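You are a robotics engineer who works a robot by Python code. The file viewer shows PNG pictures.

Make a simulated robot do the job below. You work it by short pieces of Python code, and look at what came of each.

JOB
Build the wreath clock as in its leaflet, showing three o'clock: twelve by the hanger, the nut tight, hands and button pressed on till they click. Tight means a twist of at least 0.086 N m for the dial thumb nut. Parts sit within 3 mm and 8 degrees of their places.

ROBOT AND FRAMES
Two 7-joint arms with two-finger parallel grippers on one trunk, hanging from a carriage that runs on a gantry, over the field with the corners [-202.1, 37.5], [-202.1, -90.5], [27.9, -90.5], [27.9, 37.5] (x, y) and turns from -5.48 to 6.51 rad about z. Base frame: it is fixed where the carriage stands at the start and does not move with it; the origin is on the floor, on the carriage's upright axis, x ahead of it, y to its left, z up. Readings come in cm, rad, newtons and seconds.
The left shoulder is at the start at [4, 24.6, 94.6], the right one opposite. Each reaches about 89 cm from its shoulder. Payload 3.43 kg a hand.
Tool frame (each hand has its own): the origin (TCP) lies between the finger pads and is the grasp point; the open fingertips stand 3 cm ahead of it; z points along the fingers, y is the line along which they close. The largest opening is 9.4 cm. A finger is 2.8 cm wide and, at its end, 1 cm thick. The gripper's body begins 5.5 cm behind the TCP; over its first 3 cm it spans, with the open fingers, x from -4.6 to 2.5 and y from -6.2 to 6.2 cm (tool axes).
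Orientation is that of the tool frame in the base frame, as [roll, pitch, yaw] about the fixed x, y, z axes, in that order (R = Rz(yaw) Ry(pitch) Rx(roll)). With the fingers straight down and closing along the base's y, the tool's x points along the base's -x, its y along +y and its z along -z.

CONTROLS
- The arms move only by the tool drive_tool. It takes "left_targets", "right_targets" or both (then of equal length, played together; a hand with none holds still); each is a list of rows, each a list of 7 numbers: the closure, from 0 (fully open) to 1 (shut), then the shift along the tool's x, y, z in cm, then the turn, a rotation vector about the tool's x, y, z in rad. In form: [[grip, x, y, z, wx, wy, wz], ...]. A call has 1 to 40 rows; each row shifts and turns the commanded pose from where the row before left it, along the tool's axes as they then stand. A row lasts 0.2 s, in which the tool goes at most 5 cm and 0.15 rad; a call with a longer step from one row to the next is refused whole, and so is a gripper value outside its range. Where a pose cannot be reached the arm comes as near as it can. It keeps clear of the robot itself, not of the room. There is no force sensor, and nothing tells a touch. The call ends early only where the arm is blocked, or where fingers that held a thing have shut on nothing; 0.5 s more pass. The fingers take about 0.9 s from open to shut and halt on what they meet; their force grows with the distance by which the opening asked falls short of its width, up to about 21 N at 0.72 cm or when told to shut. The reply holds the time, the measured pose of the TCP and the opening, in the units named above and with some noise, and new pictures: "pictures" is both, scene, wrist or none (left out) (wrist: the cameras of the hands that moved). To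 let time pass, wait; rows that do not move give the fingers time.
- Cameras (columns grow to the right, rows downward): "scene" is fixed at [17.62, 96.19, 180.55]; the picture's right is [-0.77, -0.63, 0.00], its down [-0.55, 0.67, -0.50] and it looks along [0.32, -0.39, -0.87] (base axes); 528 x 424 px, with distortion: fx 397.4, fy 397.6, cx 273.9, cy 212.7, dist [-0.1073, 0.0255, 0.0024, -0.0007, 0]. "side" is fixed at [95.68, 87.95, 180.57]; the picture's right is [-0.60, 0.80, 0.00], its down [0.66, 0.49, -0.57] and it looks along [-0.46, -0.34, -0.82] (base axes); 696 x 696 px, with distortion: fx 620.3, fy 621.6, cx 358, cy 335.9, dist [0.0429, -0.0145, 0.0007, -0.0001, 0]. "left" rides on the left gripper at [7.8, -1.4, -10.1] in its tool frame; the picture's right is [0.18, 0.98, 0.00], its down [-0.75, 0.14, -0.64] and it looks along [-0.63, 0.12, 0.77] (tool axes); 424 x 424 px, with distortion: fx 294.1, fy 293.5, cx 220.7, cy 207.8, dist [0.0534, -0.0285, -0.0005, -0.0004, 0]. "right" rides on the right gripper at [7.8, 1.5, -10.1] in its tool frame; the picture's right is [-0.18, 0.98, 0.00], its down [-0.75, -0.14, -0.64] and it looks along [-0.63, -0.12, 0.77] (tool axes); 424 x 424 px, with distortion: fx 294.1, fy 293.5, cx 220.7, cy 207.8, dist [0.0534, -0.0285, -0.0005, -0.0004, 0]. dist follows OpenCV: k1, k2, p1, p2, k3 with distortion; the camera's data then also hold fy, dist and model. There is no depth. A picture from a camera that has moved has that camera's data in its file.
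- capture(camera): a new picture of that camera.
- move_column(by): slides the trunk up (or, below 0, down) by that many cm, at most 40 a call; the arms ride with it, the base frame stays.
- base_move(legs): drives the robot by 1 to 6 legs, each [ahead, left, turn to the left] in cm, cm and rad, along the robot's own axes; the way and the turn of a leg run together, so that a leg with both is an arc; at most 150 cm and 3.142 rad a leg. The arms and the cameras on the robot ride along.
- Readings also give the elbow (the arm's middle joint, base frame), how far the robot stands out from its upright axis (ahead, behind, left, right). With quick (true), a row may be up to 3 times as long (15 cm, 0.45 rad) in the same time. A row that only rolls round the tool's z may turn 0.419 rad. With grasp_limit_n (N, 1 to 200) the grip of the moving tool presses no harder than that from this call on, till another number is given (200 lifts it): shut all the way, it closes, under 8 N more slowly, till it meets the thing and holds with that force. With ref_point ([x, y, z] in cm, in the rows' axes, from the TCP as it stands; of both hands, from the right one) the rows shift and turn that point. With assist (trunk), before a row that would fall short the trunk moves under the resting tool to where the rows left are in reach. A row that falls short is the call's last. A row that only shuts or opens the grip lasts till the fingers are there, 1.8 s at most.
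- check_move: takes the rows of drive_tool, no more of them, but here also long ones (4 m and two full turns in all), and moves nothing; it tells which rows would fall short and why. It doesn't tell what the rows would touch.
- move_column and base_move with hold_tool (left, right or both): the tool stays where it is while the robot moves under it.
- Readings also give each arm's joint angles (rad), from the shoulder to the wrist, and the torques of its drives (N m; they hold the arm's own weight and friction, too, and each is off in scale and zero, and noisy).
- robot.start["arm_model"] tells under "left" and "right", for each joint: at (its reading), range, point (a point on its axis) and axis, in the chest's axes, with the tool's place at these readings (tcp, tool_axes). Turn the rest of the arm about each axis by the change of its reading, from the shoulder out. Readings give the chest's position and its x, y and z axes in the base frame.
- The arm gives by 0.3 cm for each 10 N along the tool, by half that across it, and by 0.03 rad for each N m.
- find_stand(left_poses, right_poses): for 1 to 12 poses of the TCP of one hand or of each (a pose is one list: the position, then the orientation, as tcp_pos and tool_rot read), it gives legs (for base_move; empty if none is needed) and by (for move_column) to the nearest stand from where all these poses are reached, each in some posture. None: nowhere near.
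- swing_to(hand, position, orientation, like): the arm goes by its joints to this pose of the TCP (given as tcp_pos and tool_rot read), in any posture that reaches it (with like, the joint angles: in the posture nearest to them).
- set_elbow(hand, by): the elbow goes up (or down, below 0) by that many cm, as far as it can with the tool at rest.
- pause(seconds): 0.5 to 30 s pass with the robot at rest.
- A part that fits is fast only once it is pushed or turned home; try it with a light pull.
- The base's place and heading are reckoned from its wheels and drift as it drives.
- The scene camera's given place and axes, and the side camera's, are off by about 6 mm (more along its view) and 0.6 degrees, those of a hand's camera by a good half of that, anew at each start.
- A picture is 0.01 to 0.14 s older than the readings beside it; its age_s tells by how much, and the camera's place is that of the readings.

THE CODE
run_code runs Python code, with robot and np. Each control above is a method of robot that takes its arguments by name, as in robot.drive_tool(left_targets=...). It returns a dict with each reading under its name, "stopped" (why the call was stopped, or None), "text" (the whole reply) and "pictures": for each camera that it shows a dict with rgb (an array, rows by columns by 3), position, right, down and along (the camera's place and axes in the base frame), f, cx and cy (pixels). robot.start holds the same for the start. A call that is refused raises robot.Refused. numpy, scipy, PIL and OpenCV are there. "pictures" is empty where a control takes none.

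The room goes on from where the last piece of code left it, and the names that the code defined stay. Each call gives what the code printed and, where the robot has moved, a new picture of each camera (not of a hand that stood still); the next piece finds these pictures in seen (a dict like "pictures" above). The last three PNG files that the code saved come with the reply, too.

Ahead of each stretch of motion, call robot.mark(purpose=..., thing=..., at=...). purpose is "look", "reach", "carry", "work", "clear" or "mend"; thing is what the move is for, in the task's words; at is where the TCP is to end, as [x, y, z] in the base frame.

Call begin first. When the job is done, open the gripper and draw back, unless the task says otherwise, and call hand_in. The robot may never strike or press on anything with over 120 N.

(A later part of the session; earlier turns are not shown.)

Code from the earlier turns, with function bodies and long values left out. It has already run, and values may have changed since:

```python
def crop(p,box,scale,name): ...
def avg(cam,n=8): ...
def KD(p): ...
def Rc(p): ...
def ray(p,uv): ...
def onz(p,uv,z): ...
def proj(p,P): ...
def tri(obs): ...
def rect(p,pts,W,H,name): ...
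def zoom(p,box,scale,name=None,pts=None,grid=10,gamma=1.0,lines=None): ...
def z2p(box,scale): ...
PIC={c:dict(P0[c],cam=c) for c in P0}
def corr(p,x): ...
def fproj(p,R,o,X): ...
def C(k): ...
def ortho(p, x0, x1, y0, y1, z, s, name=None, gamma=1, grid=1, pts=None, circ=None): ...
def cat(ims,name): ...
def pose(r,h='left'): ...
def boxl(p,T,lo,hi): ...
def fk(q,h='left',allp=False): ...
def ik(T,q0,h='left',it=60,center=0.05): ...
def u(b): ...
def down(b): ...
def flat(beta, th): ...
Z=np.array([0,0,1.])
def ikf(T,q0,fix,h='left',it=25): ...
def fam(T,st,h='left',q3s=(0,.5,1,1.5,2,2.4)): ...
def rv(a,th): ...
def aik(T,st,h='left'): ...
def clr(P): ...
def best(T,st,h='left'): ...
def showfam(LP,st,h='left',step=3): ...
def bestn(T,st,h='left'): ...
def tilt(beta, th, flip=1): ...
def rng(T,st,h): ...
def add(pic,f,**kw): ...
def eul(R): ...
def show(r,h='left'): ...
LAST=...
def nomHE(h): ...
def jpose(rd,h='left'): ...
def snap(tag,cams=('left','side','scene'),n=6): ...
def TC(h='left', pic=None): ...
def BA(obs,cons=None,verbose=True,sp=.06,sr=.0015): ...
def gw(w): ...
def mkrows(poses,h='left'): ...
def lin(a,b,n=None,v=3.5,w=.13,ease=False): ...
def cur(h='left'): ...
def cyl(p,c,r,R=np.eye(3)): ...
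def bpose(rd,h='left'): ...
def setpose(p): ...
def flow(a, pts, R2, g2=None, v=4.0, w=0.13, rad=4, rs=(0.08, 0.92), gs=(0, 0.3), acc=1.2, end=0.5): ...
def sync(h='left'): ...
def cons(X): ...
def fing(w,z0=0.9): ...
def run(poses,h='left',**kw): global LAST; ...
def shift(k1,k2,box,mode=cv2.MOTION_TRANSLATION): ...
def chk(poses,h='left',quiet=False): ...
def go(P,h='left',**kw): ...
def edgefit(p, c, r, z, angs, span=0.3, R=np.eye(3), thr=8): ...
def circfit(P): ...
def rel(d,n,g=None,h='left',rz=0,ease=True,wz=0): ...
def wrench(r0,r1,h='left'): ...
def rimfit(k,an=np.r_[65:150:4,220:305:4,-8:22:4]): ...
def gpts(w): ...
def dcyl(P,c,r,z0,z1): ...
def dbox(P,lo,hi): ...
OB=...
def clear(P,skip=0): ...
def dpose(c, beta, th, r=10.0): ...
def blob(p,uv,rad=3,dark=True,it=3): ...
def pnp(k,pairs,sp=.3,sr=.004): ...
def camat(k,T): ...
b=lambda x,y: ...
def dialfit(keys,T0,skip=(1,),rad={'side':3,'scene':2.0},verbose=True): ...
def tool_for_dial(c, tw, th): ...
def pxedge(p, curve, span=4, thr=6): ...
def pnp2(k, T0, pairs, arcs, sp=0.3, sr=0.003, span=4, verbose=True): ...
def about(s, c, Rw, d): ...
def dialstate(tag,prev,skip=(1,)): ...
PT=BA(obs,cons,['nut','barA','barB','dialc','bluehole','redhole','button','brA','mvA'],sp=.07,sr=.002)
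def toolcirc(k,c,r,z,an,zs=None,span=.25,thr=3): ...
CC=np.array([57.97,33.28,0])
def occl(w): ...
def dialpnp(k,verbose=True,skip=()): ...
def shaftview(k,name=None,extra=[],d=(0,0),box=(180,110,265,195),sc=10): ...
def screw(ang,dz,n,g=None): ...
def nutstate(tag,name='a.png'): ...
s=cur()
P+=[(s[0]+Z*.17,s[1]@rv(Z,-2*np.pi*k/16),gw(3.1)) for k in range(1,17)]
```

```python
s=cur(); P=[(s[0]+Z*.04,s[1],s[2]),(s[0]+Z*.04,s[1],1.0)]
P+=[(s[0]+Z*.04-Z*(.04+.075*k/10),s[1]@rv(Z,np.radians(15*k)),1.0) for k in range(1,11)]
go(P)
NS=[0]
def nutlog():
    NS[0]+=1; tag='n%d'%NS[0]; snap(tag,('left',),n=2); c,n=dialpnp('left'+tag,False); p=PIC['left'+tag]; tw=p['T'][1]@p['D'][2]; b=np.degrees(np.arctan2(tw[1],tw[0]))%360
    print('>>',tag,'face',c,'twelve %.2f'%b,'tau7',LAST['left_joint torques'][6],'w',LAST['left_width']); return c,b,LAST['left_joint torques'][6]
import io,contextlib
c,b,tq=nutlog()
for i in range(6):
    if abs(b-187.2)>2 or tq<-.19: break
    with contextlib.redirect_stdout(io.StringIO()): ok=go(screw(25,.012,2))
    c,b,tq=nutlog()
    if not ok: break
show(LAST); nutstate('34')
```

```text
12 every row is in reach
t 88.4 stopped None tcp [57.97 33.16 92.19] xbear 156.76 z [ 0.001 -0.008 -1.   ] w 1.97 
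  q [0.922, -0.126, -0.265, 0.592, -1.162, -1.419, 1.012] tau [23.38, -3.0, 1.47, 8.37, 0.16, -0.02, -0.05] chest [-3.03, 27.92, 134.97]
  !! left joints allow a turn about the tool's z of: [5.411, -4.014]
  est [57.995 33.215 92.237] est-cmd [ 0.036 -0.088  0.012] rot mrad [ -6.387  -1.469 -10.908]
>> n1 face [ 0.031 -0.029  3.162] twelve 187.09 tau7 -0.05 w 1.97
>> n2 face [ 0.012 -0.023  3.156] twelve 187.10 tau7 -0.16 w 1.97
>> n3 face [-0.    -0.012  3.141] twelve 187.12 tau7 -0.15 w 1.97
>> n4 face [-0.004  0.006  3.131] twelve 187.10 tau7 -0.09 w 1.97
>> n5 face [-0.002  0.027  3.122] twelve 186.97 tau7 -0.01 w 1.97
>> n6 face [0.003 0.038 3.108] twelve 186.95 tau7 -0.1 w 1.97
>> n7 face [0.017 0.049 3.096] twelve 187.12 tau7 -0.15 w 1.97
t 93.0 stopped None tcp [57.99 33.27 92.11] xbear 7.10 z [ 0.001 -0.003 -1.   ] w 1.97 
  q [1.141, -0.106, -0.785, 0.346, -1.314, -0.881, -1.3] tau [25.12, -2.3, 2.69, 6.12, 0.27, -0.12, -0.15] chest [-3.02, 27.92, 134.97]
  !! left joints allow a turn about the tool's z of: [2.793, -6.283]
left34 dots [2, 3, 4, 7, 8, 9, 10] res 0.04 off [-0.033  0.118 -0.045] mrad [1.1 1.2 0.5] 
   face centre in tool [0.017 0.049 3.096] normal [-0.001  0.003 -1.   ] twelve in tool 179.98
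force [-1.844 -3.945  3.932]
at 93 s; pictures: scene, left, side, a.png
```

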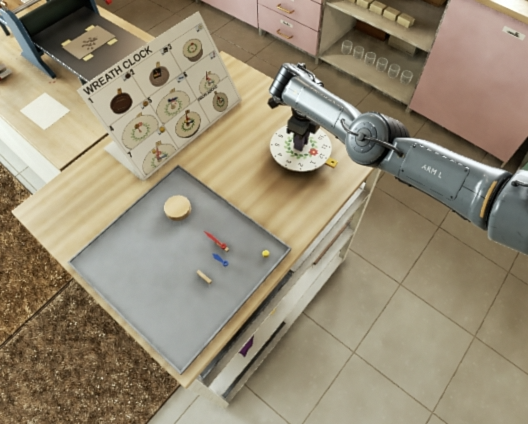

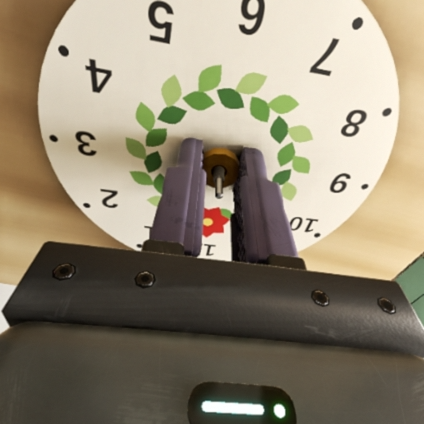

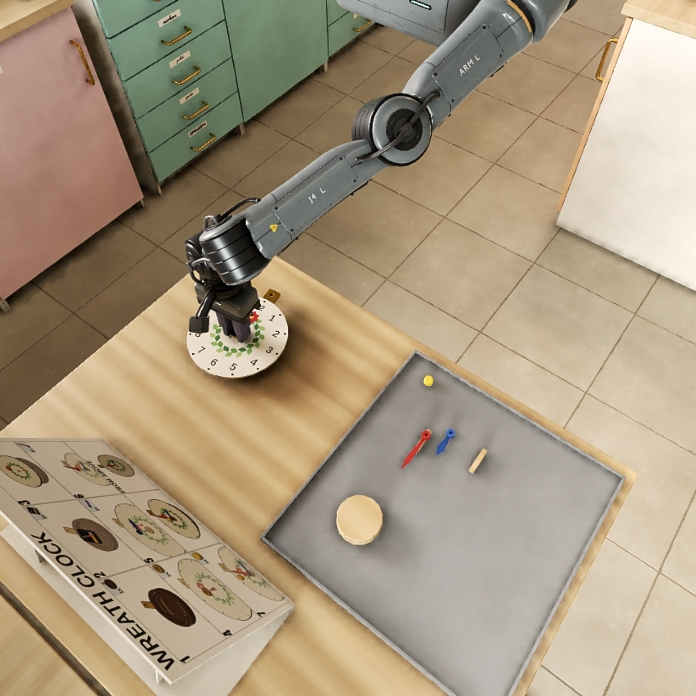

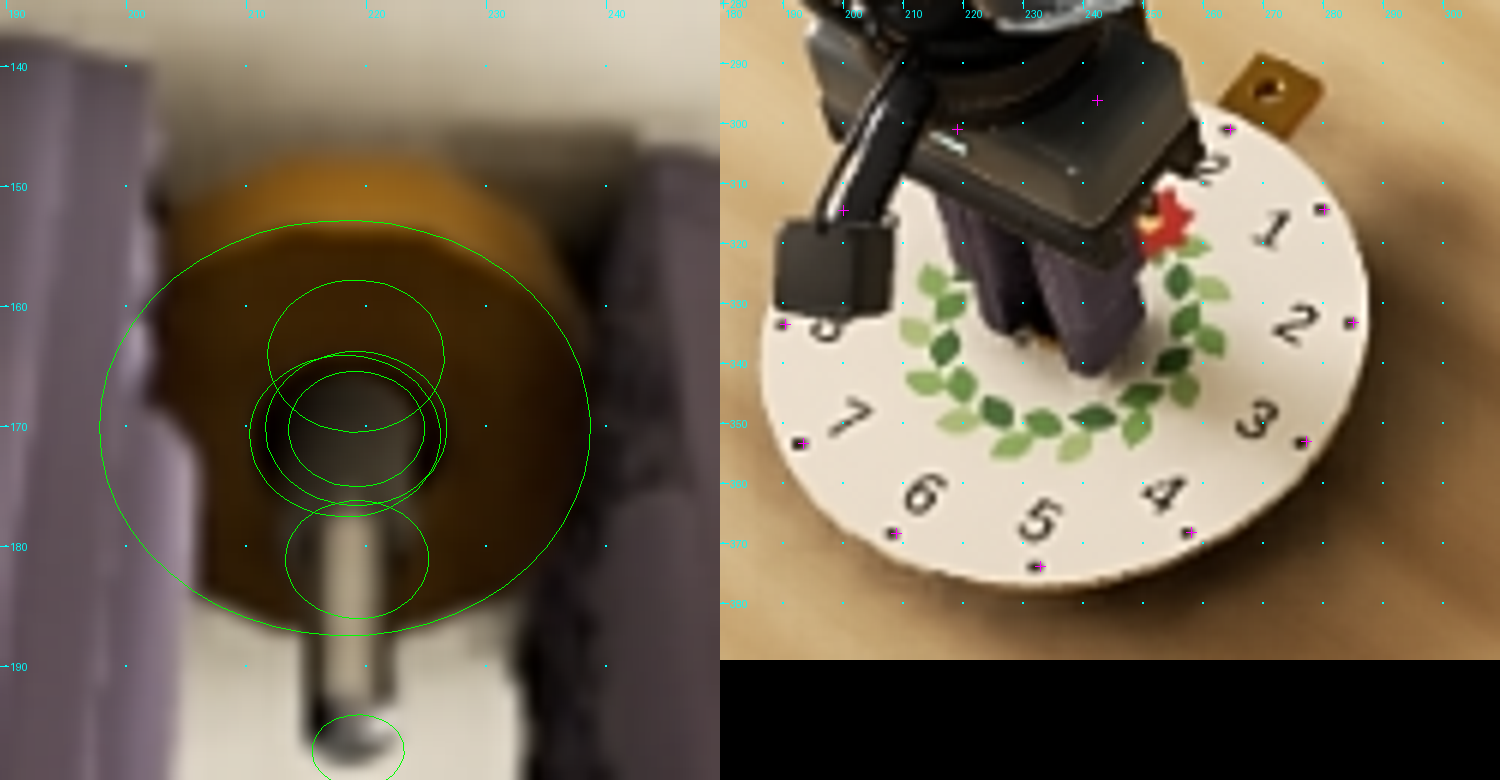

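```python
for i in range(6):
    with contextlib.redirect_stdout(io.StringIO()): ok=go(screw(20,.008,2))
    c,b,tq=nutlog()
    if not ok or abs(b-187.1)>1.2 or tq<-.23: break
show(LAST); nutstate('35')
```

```text
>> n8 face [0.034 0.055 3.09 ] twelve 187.02 tau7 -0.05 w 1.97
>> n9 face [0.05  0.054 3.083] twelve 187.08 tau7 -0.07 w 1.97
>> n10 face [0.056 0.045 3.069] twelve 187.14 tau7 -0.06 w 1.97
>> n11 face [0.068 0.033 3.061] twelve 187.09 tau7 -0.08 w 1.97
>> n12 face [0.076 0.021 3.052] twelve 187.20 tau7 -0.03 w 1.97
>> n13 face [0.071 0.008 3.039] twelve 187.21 tau7 -0.02 w 1.97
t 97.5 stopped None tcp [58.12 33.22 92.04] xbear -112.99 z [ 0.002 -0.005 -1.   ] w 1.97 
  q [1.311, -0.141, -1.648, 0.368, -1.312, -0.052, -3.032] tau [24.77, -1.2, 3.22, 1.31, 0.21, 0.2, -0.02] chest [-3.02, 27.92, 134.94]
  !! left joints allow a turn about the tool's z of: [0.698, -6.283]
left35 dots [1, 2, 6, 7, 8, 11, 12] res 0.02 off [-0.069  0.104 -0.06 ] mrad [ 0.5 -0.6 -1. ] 
   face centre in tool [0.071 0.008 3.039] normal [ 0.003 -0.004 -1.   ] twelve in tool 59.82
force [-4.933 -7.456 -2.081]
at 98 s; pictures: scene, left, side, a.png
```

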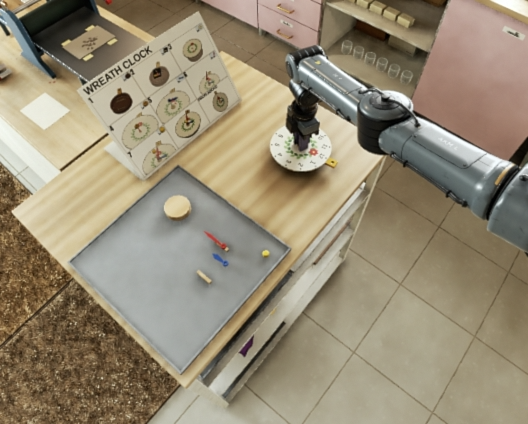

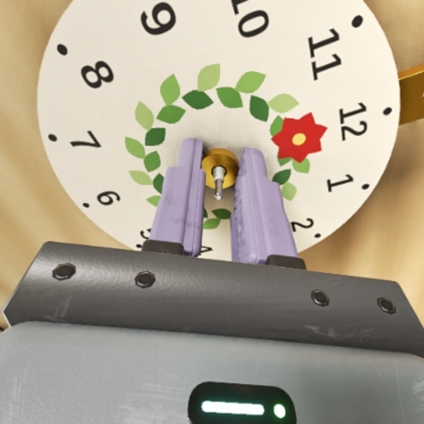

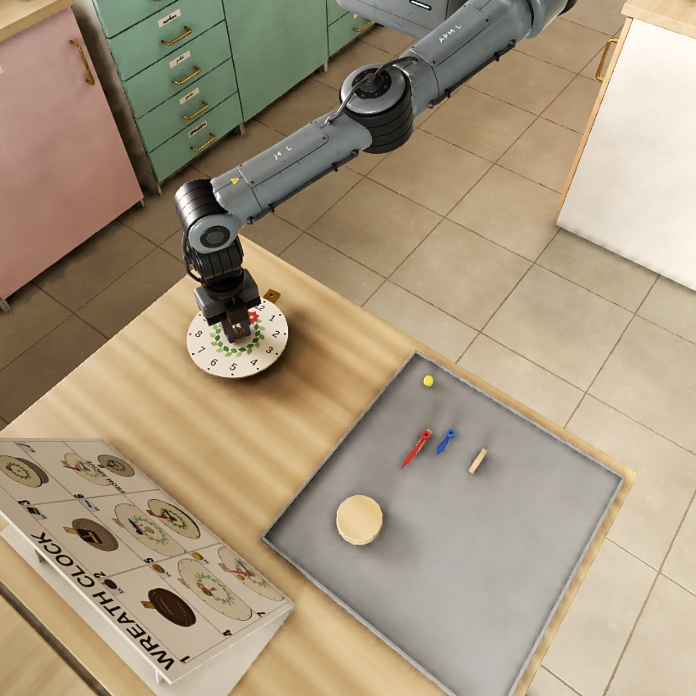

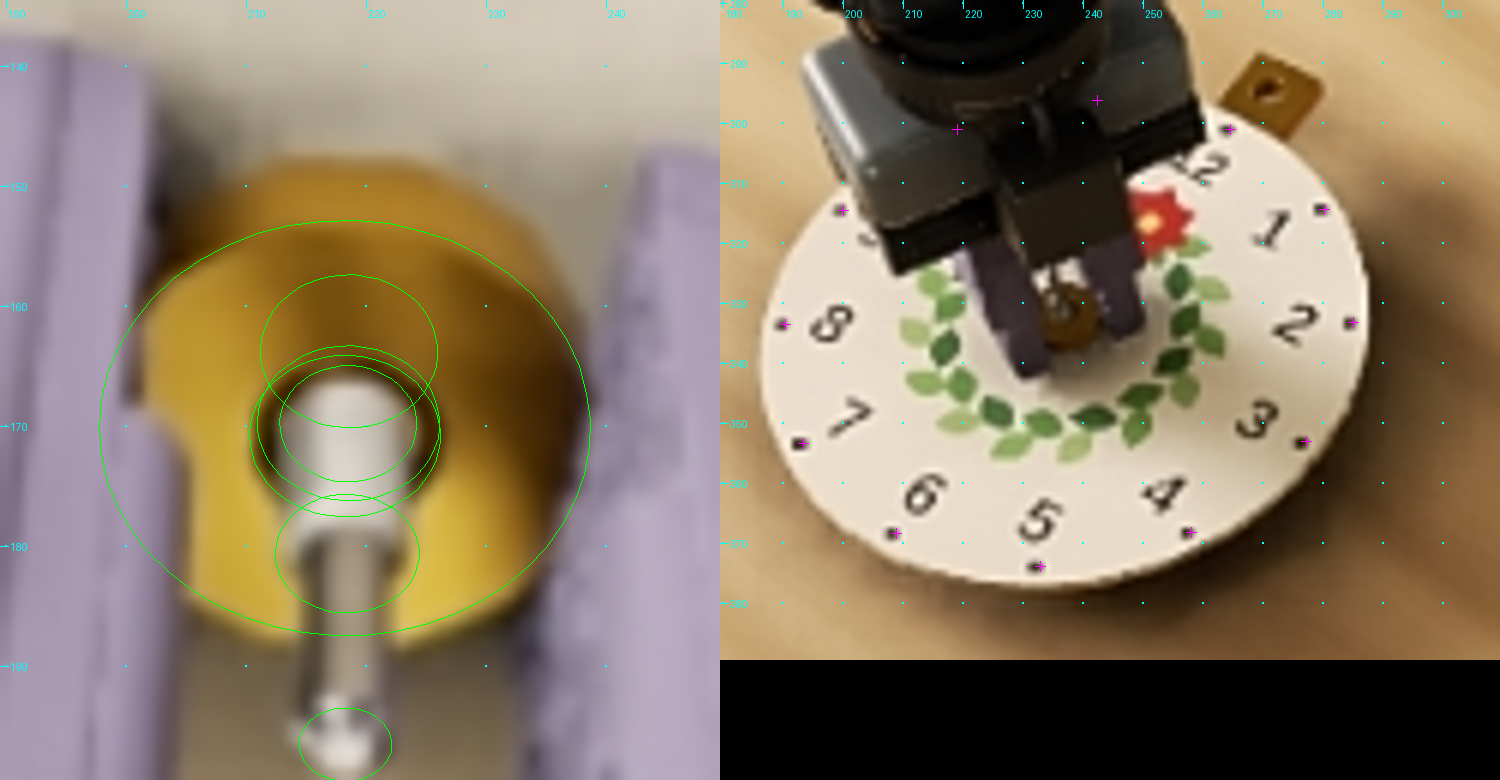

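```python
s=cur(); P=[(s[0]+Z*.08,s[1],1.0),(s[0]+Z*.08,s[1],gw(3.1))]
P+=[(s[0]+Z*(.08+.14*min(1,k/3)),s[1]@rv(Z,-2*np.pi*k/16),gw(3.1)) for k in range(1,17)]
go(P); nutstate('36')
c,n,tw=PIC['left36']['D']; toolcirc('left36',(0,0),1.08,c[2]-.6,np.r_[100:260:3])
for k in ['left26','left28','left33','left35','left36']:
    c,n,tw=PIC[k]['D']; tc=TC('left',k); e=edgefit(tc,c,9,c[2],np.r_[55:150:3,210:305:3],.3,thr=3)
    X=[]
    for q_ in e: o,d=ray(tc,q_); X.append(o+d*((c-o)@n)/(d@n))
    print(k,c,circfit(X))
```

```text
18 every row is in reach
t 101.9 stopped None tcp [58.03 33.16 92.31] xbear -112.36 z [ 0.003 -0.005 -1.   ] w 3.07 
  q [1.122, -0.101, -0.726, 0.37, -1.312, -0.942, 2.88] tau [25.63, -2.16, 2.93, 7.47, -0.14, 0.06, -0.07] chest [-3.03, 27.92, 135.03]
  !! left joints allow a turn about the tool's z of: [6.283, -2.443]
  est [58.015 33.182 92.299] est-cmd [ 0.056 -0.121 -0.026] rot mrad [-5.188 -2.068  3.659]
left36 dots [1, 6, 7, 8, 11, 12] res 0.05 off [-0.062  0.139 -0.053] mrad [ 1.9  1.6 -4. ] 
   face centre in tool [ 0.034 -0.032  3.237] normal [ 0.003 -0.002 -1.   ] twelve in tool 60.23
force [ 0.272 -3.423  0.088]
left36 2.6373394420191305 (array([-0.075, -0.016,  1.093]), np.float64(0.009932949150080583), 51)
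left26 [-0.131  0.036  6.888] (array([-0.141,  0.039,  8.999]), np.float64(0.004541963881124822), 60)
left28 [-0.072 -0.007  3.796] (array([-0.08 , -0.005,  8.998]), np.float64(0.005618624259437155), 59)
left33 [0.062 0.045 3.237] (array([0.052, 0.047, 8.997]), np.float64(0.004700375653911237), 57)
left35 [0.071 0.008 3.039] (array([0.072, 0.015, 8.996]), np.float64(0.0028315418842161932), 59)
left36 [ 0.034 -0.032  3.237] (array([ 0.034, -0.026,  8.996]), np.float64(0.005467090314776435), 56)
at 102 s; pictures: scene, left, side, a.png
```

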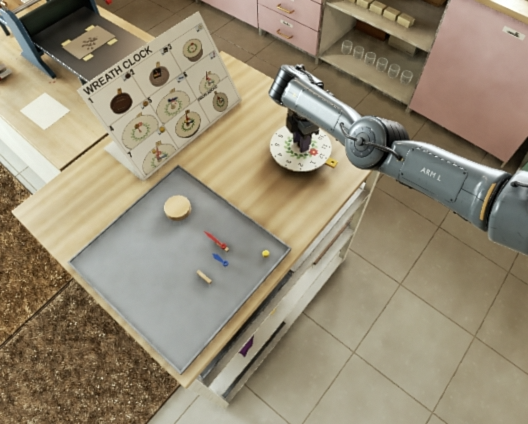

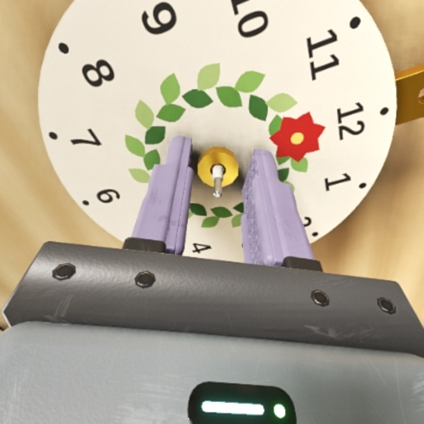

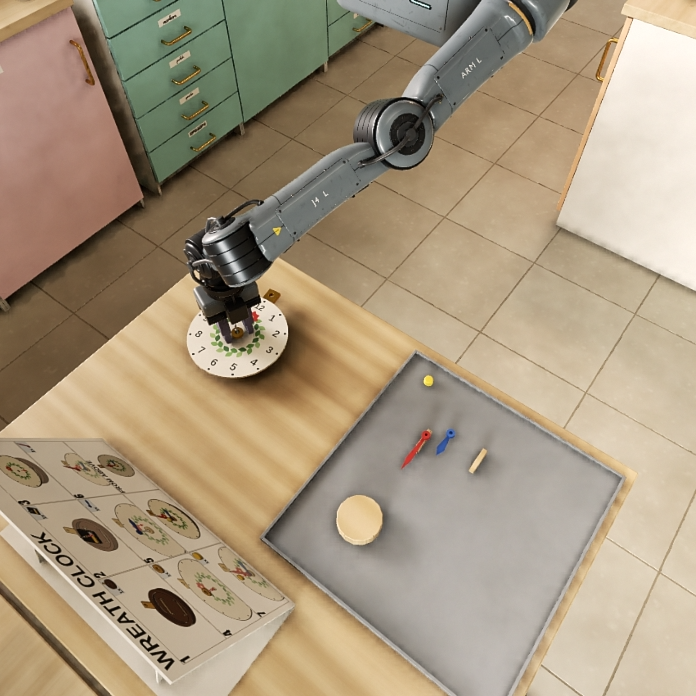

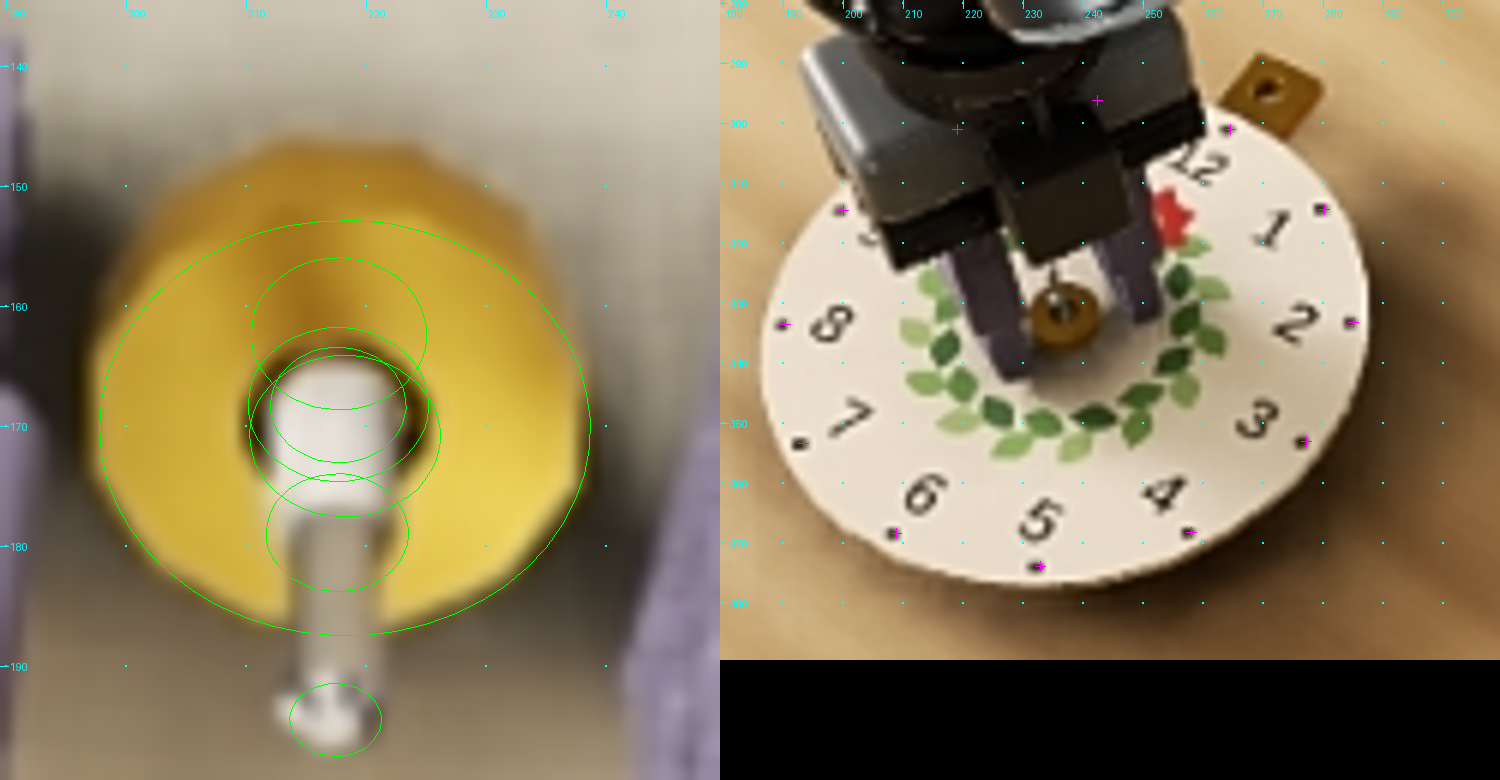

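```python
s=cur(); P=[(s[0],s[1],1.0)]+[(s[0]-Z*(.05+.03*k/4),s[1]@rv(Z,np.radians(15*k)),1.0) for k in range(1,5)]
go(P); c,b,tq=nutlog()
for i in range(9):
    if abs(b-187.1)>1.2 or tq<-.23: break
    with contextlib.redirect_stdout(io.StringIO()): ok=go(screw(25,.012,2))
    c,b,tq=nutlog()
    if not ok: break
show(LAST); nutstate('37')
```

```text
5 every row is in reach
t 103.8 stopped None tcp [58.05 33.19 92.27] xbear -173.15 z [-0.001 -0.007 -1.   ] w 1.98 
  q [1.15, -0.106, -0.81, 0.339, -1.316, -0.855, 1.847] tau [24.45, -2.76, 2.69, 6.35, 0.21, 0.13, 0.02] chest [-2.89, 27.91, 135.09]
  !! left joints allow a turn about the tool's z of: [5.934, -3.491]
  est [58.047 33.232 92.253] est-cmd [ 0.088 -0.071  0.008] rot mrad [-6.381  0.648 -8.891]
>> n14 face [ 0.024 -0.033  3.208] twelve 186.37 tau7 0.02 w 1.98
>> n15 face [ 0.005 -0.033  3.197] twelve 186.58 tau7 -0.05 w 1.98
>> n16 face [-0.014 -0.025  3.188] twelve 186.35 tau7 -0.04 w 1.98
>> n17 face [-0.025 -0.011  3.179] twelve 186.44 tau7 -0.08 w 1.98
>> n18 face [-0.029  0.012  3.159] twelve 186.58 tau7 -0.12 w 1.98
>> n19 face [-0.026  0.028  3.152] twelve 186.50 tau7 -0.04 w 1.98
>> n20 face [-0.015  0.044  3.147] twelve 186.54 tau7 0.0 w 1.98
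>> n21 face [0.002 0.053 3.132] twelve 186.66 tau7 -0.12 w 1.98
>> n22 face [0.022 0.057 3.124] twelve 186.71 tau7 -0.06 w 1.98
>> n23 face [0.04  0.047 3.109] twelve 186.73 tau7 -0.02 w 1.98
t 110.6 stopped None tcp [58.11 33.21 92.17] xbear -37.70 z [-0.002 -0.006 -1.   ] w 1.98 
  q [1.276, -0.187, -1.389, 0.206, -1.326, -0.278, -1.899] tau [23.68, -1.93, 2.27, 2.17, 0.72, 0.03, -0.02] chest [-2.89, 27.91, 135.09]
  !! left joints allow a turn about the tool's z of: [1.92, -6.283]
left37 dots [3, 4, 5, 9, 10, 11] res 0.03 off [-0.087  0.113 -0.038] mrad [0.5 0.1 7.2] 
   face centre in tool [0.04  0.047 3.109] normal [ 0.001  0.006 -1.   ] twelve in tool 135.56
force [-4.973 -6.683  6.523]
at 111 s; pictures: scene, left, side, a.png
```

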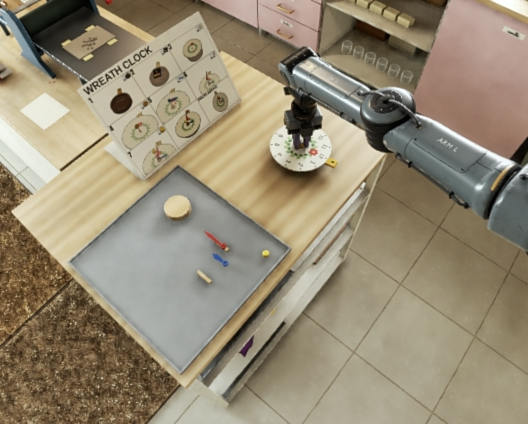

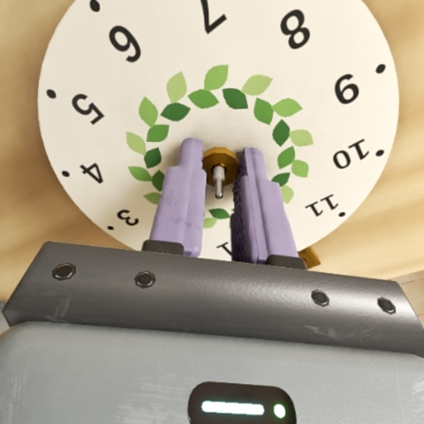

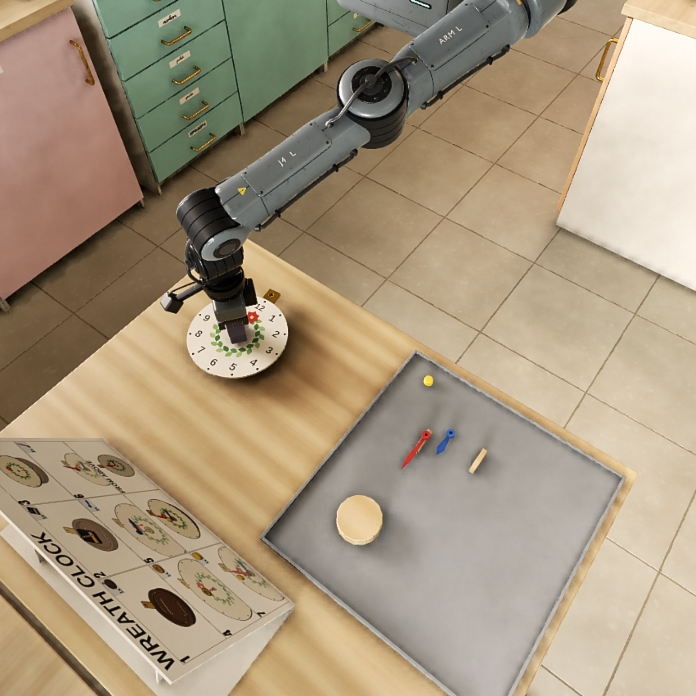

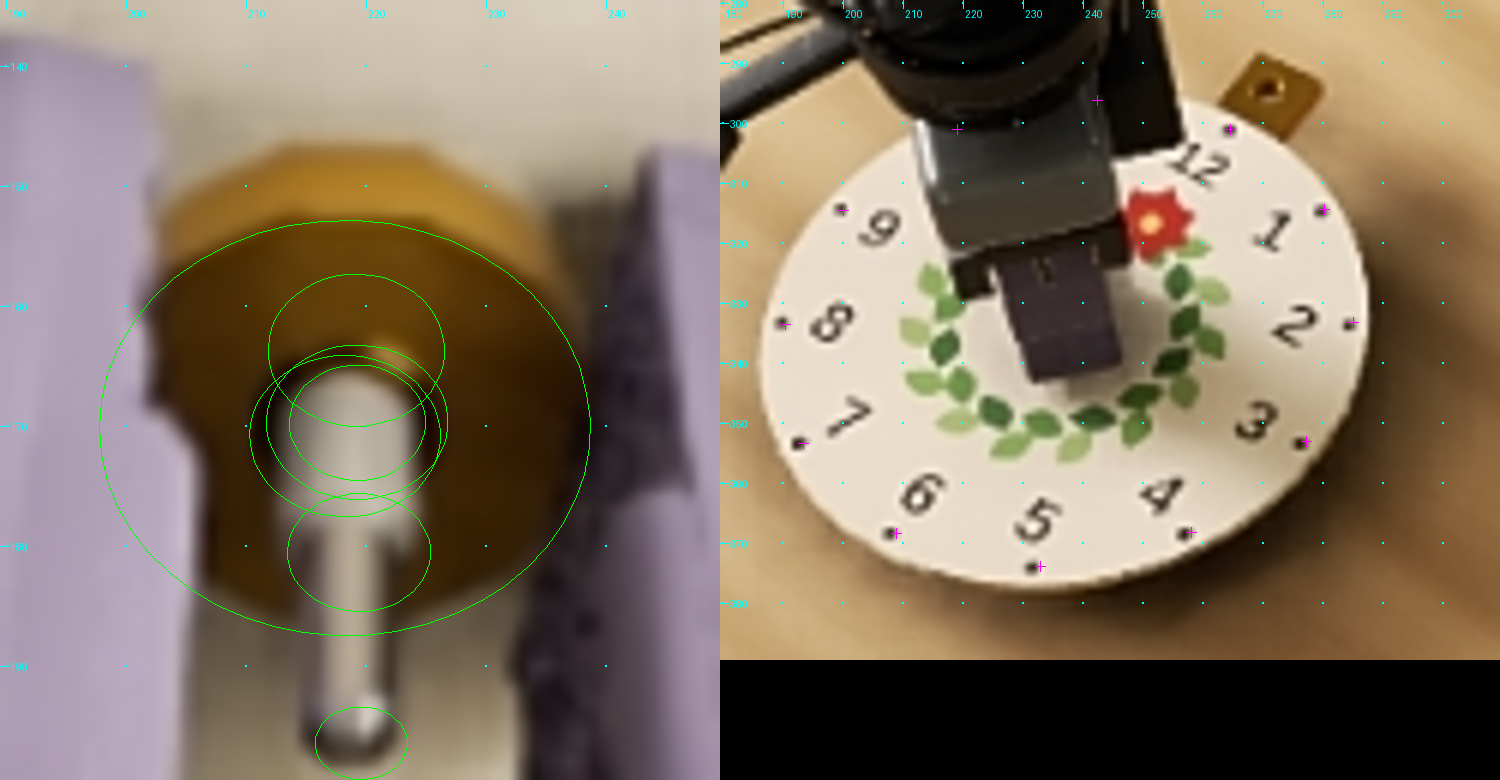

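```python
for i in range(5):
    with contextlib.redirect_stdout(io.StringIO()): ok=go(screw(19,.008,2))
    c,b,tq=nutlog()
    if not ok or abs(b-186.7)>1.2 or tq<-.2: break
show(LAST); nutstate('38')
```

```text
>> n24 face [0.048 0.038 3.091] twelve 186.70 tau7 0.0 w 1.98
>> n25 face [0.044 0.024 3.077] twelve 186.44 tau7 -0.27 w 1.98
t 112.1 stopped None tcp [57.97 33.3  92.08] xbear -75.29 z [-0.006 -0.004 -1.   ] w 1.98 
  q [1.323, -0.176, -1.733, 0.319, -1.306, 0.038, -2.367] tau [25.52, -1.48, 2.36, -0.25, 0.27, -0.11, -0.27] chest [-2.95, 27.86, 134.88]
  !! left joints allow a turn about the tool's z of: [1.396, -6.283]
left38 dots [4, 5, 6, 7, 10, 11, 12] res 0.06 off [-0.039  0.062 -0.07 ] mrad [ 1.5 -0.3 12.5] 
   face centre in tool [0.044 0.024 3.077] normal [ 0.     0.006 -1.   ] twelve in tool 98.28
force [-6.199 -9.038 -4.617]
at 112 s; pictures: scene, left, side, a.png
```

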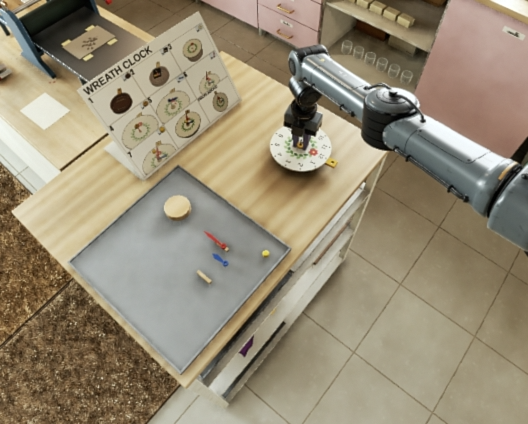

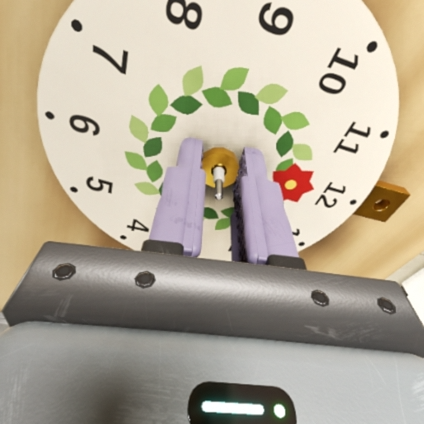

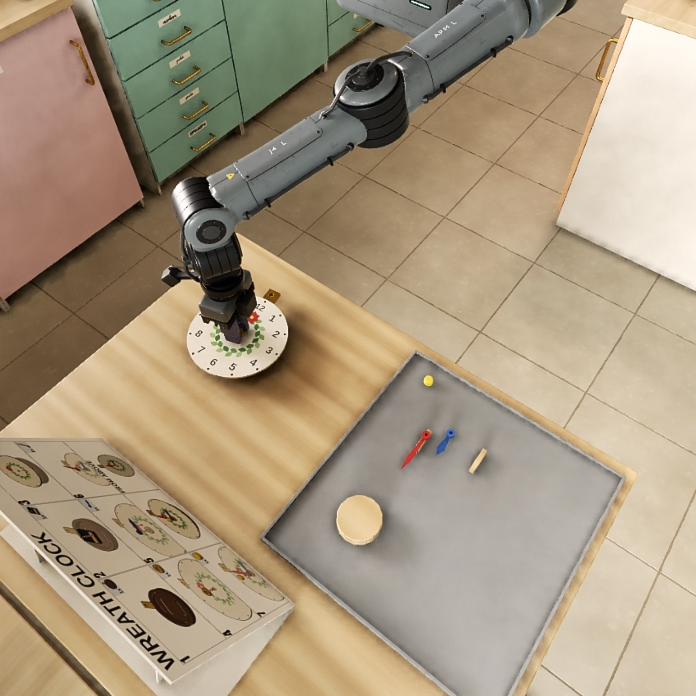

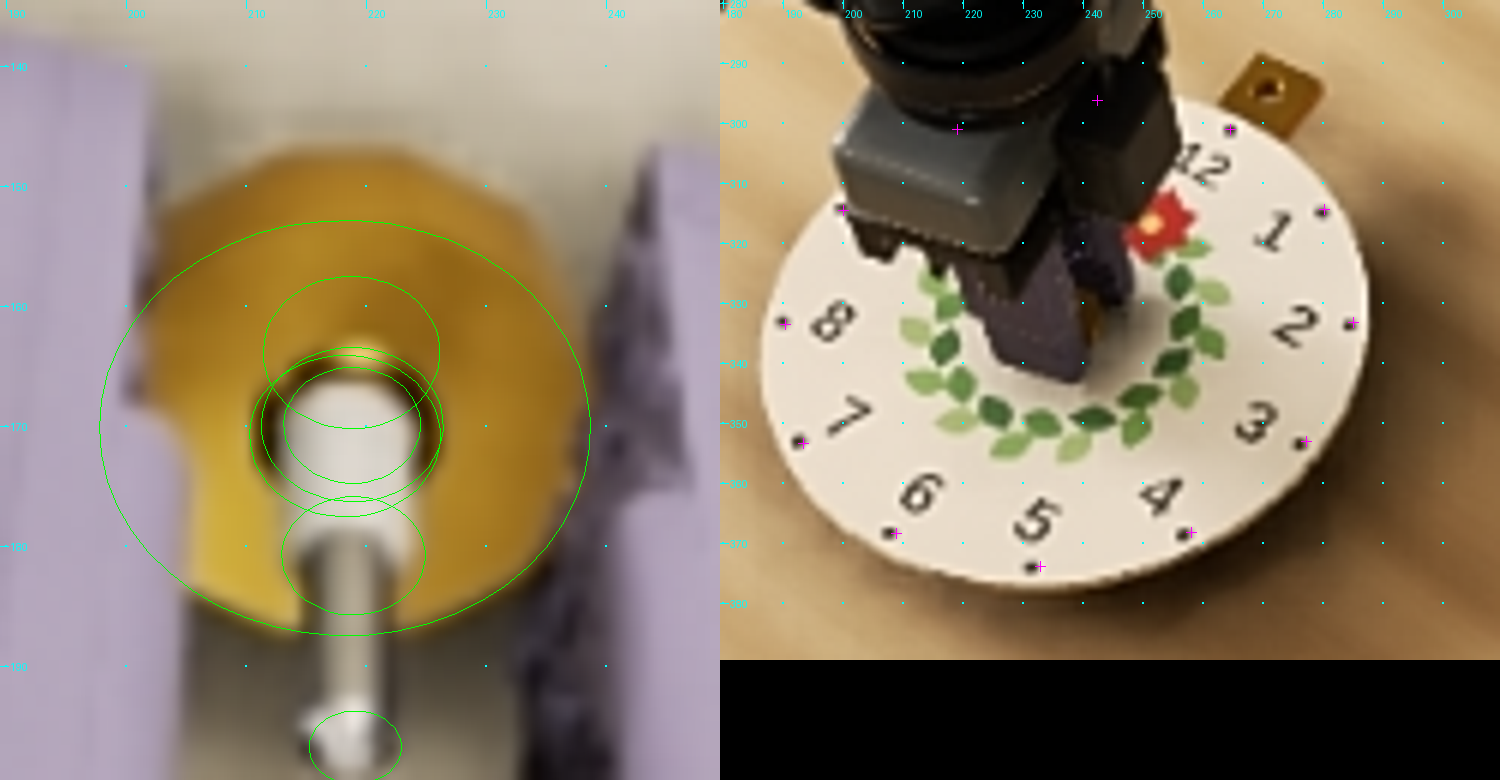

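```python
tq=[]
for i in range(5):
    LAST=robot.pause(seconds=.5); tq.append(LAST['left_joint torques'][6])
print(tq,np.mean(tq)); nutlog()
cat([zoom(PIC[k],(190,135,250,200),8,gamma=.8) for k in ['leftn23','leftn24','leftn25','leftn26']],'a.png')
```

```text
[-0.3, -0.19, -0.13, -0.19, -0.11] -0.184
>> n26 face [0.043 0.024 3.076] twelve 186.42 tau7 -0.11 w 1.98
at 115 s; pictures: scene, side, a.png
```

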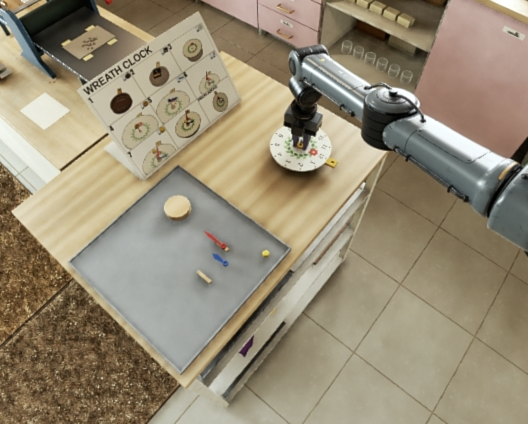

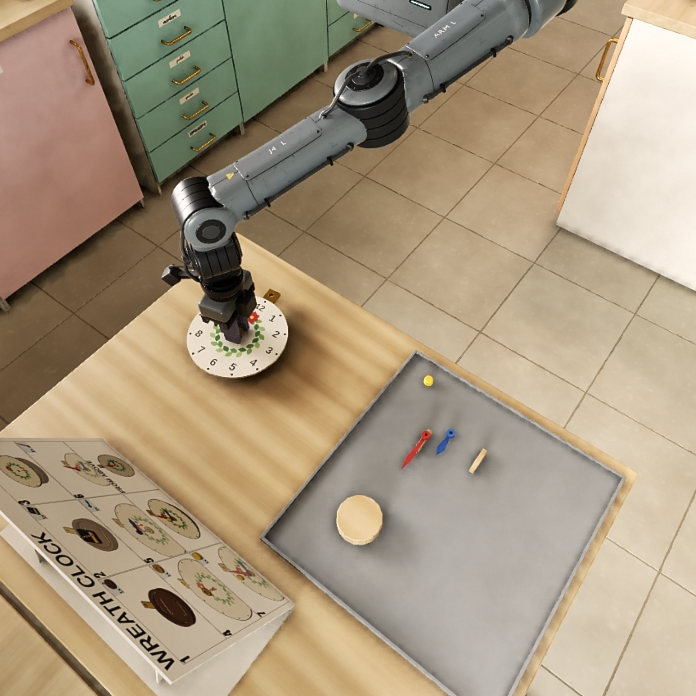

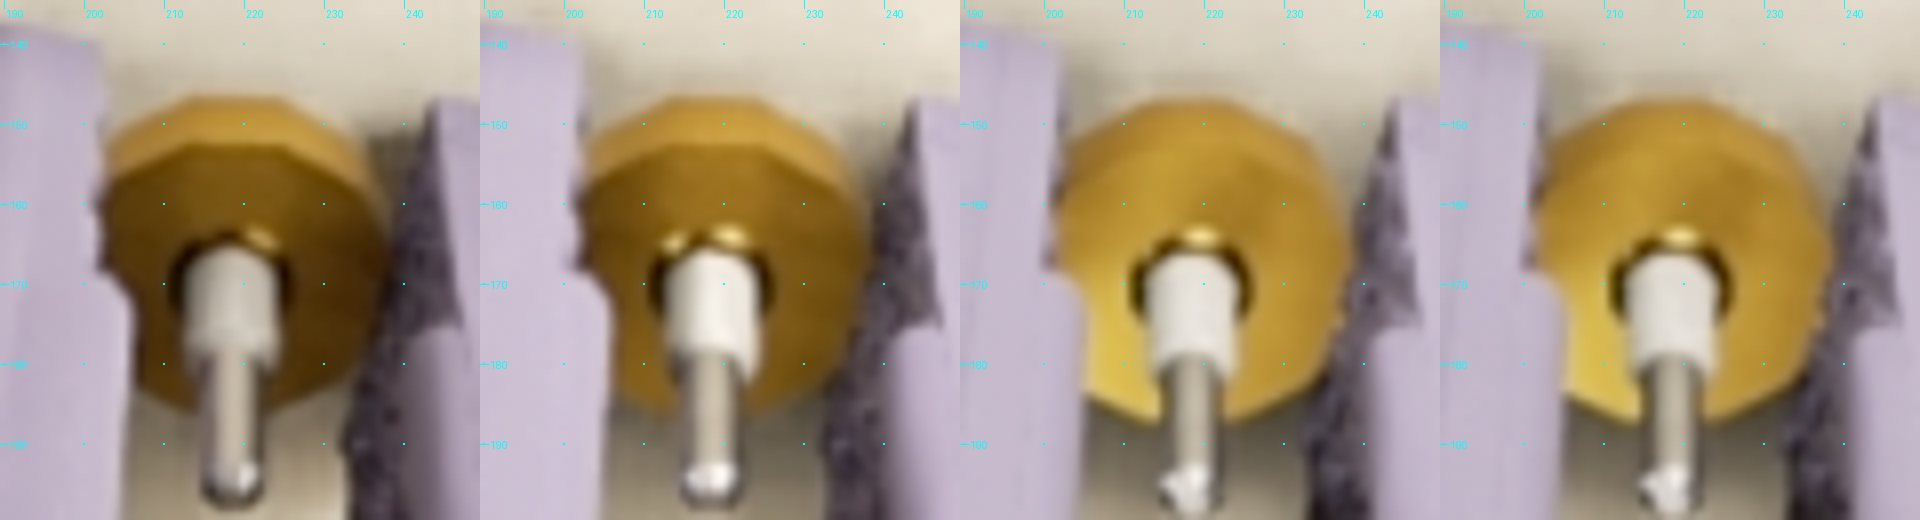

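```python
go(screw(10,0,2)); tq=[LAST['left_joint torques'][6]]; nutlog()
for i in range(3):
    LAST=robot.pause(seconds=.5); tq.append(LAST['left_joint torques'][6])
print(tq,np.mean(tq)); snap('39')
cat([zoom(PIC[k],(190,135,250,200),10,gamma=.8) for k in ['leftn24','left38','left39']],'a.png')
```

```text
2 every row is in reach
t 115.4 stopped None tcp [57.95 33.3  92.05] xbear -85.71 z [-0.    -0.005 -1.   ] w 2.05 
  q [1.33, -0.143, -1.754, 0.398, -1.292, 0.045, -2.501] tau [25.59, -1.99, 3.52, -0.42, 0.34, 0.06, -0.25] chest [-2.95, 27.86, 134.88]
  !! left joints allow a turn about the tool's z of: [1.222, -6.283]
  est [57.961 33.267 92.092] est-cmd [ 0.003 -0.036 -0.029] rot mrad [-4.883  0.348 -2.527]
>> n27 face [0.044 0.017 3.045] twelve 186.37 tau7 -0.25 w 2.05
[-0.25, -0.2, -0.21, -0.17] -0.20750000000000002
at 117 s; pictures: scene, left, side, a.png
```

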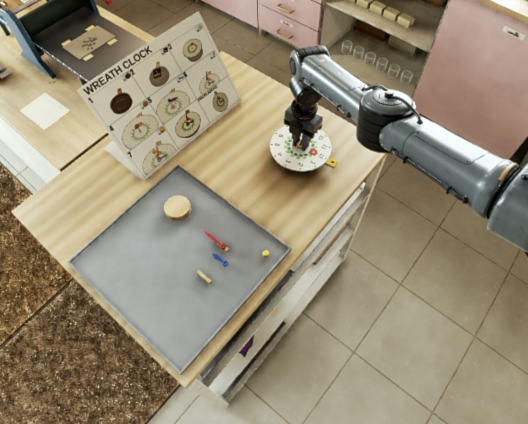

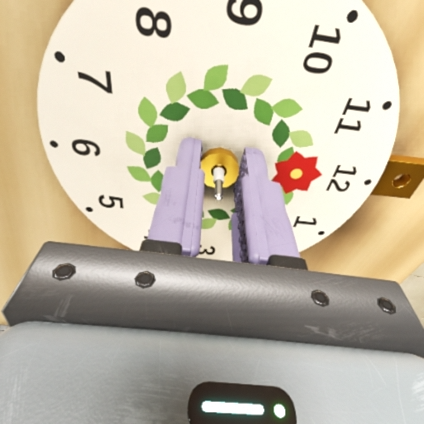

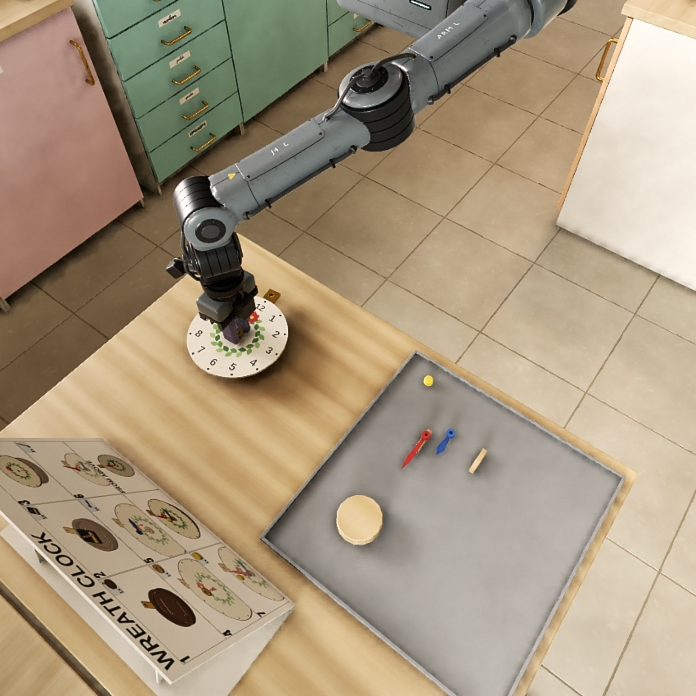

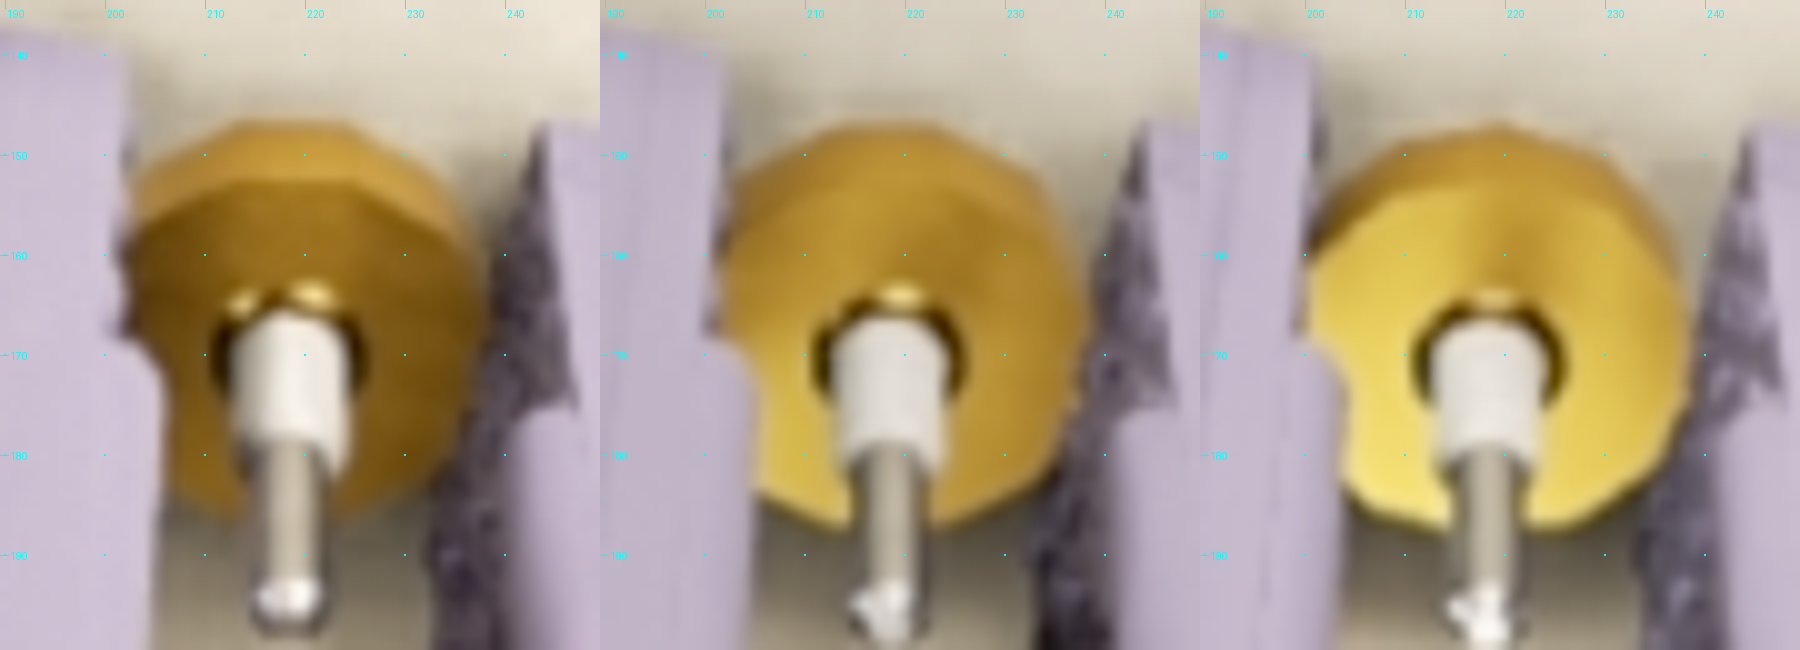

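```python
for a_,b_ in [('bluehole','bluetip'),('redhole','redtip')]:
    v=PT[b_]-PT[a_]; print(PT[a_],PT[b_],np.degrees(np.arctan2(v[1],v[0])))
HB=PT['bluehole'].copy()
s=cur(); P1=[(s[0]+Z*.1,s[1],gw(3.0)),(s[0]+Z*.1,s[1],gw(3.0))]; P1+=lin(P1[-1],(s[0]+Z*2.5,s[1],gw(3.0)),2)
P2=flow(P1[-1],[s[0]+Z*5.5,HB+[.5,-3,8.5],HB+Z*4.2],down(2),gw(2.3),v=3.4,acc=.8,rad=3,rs=(.1,.9),gs=(.3,.5))
OB['shaft']=lambda P:dcyl(P,CC,.3,0,91.9); OB['dial']=lambda P:dcyl(P,CC,9,88.4,89.0); del OB['nut']
clear(P1+P2,skip=2); chk(P1+P2)
P3=lin(P2[-1],(HB+Z*2.5,down(2),1),2); P4=flow(P3[-1],[HB+Z*7,CC+[-1,5,96.5],CC+Z*95.7],down(97),v=4.9,w=.15,acc=2)
print(len(P1+P2+P3+P4)); chk((P1+P2+P3+P4)[-40:])
```

```text
[50.641 73.889 87.192] [55.26  74.048 86.751] 1.9684257450558575
[53.851 70.981 88.211] [61.082 71.034 87.747] 0.42016816814578445
{'case': (2.42, 3.3), 'shaft': (1.26, 4.6), 'dial': (1.82, 3.3), 'red': (0.3, 23.0), 'blue': (1.33, 23.0), 'tray': (2.06, 23.0), 'table': (2.34, 23.0)}
23 every row is in reach
41
40 every row is in reach
at 117 s; pictures: scene, side
```

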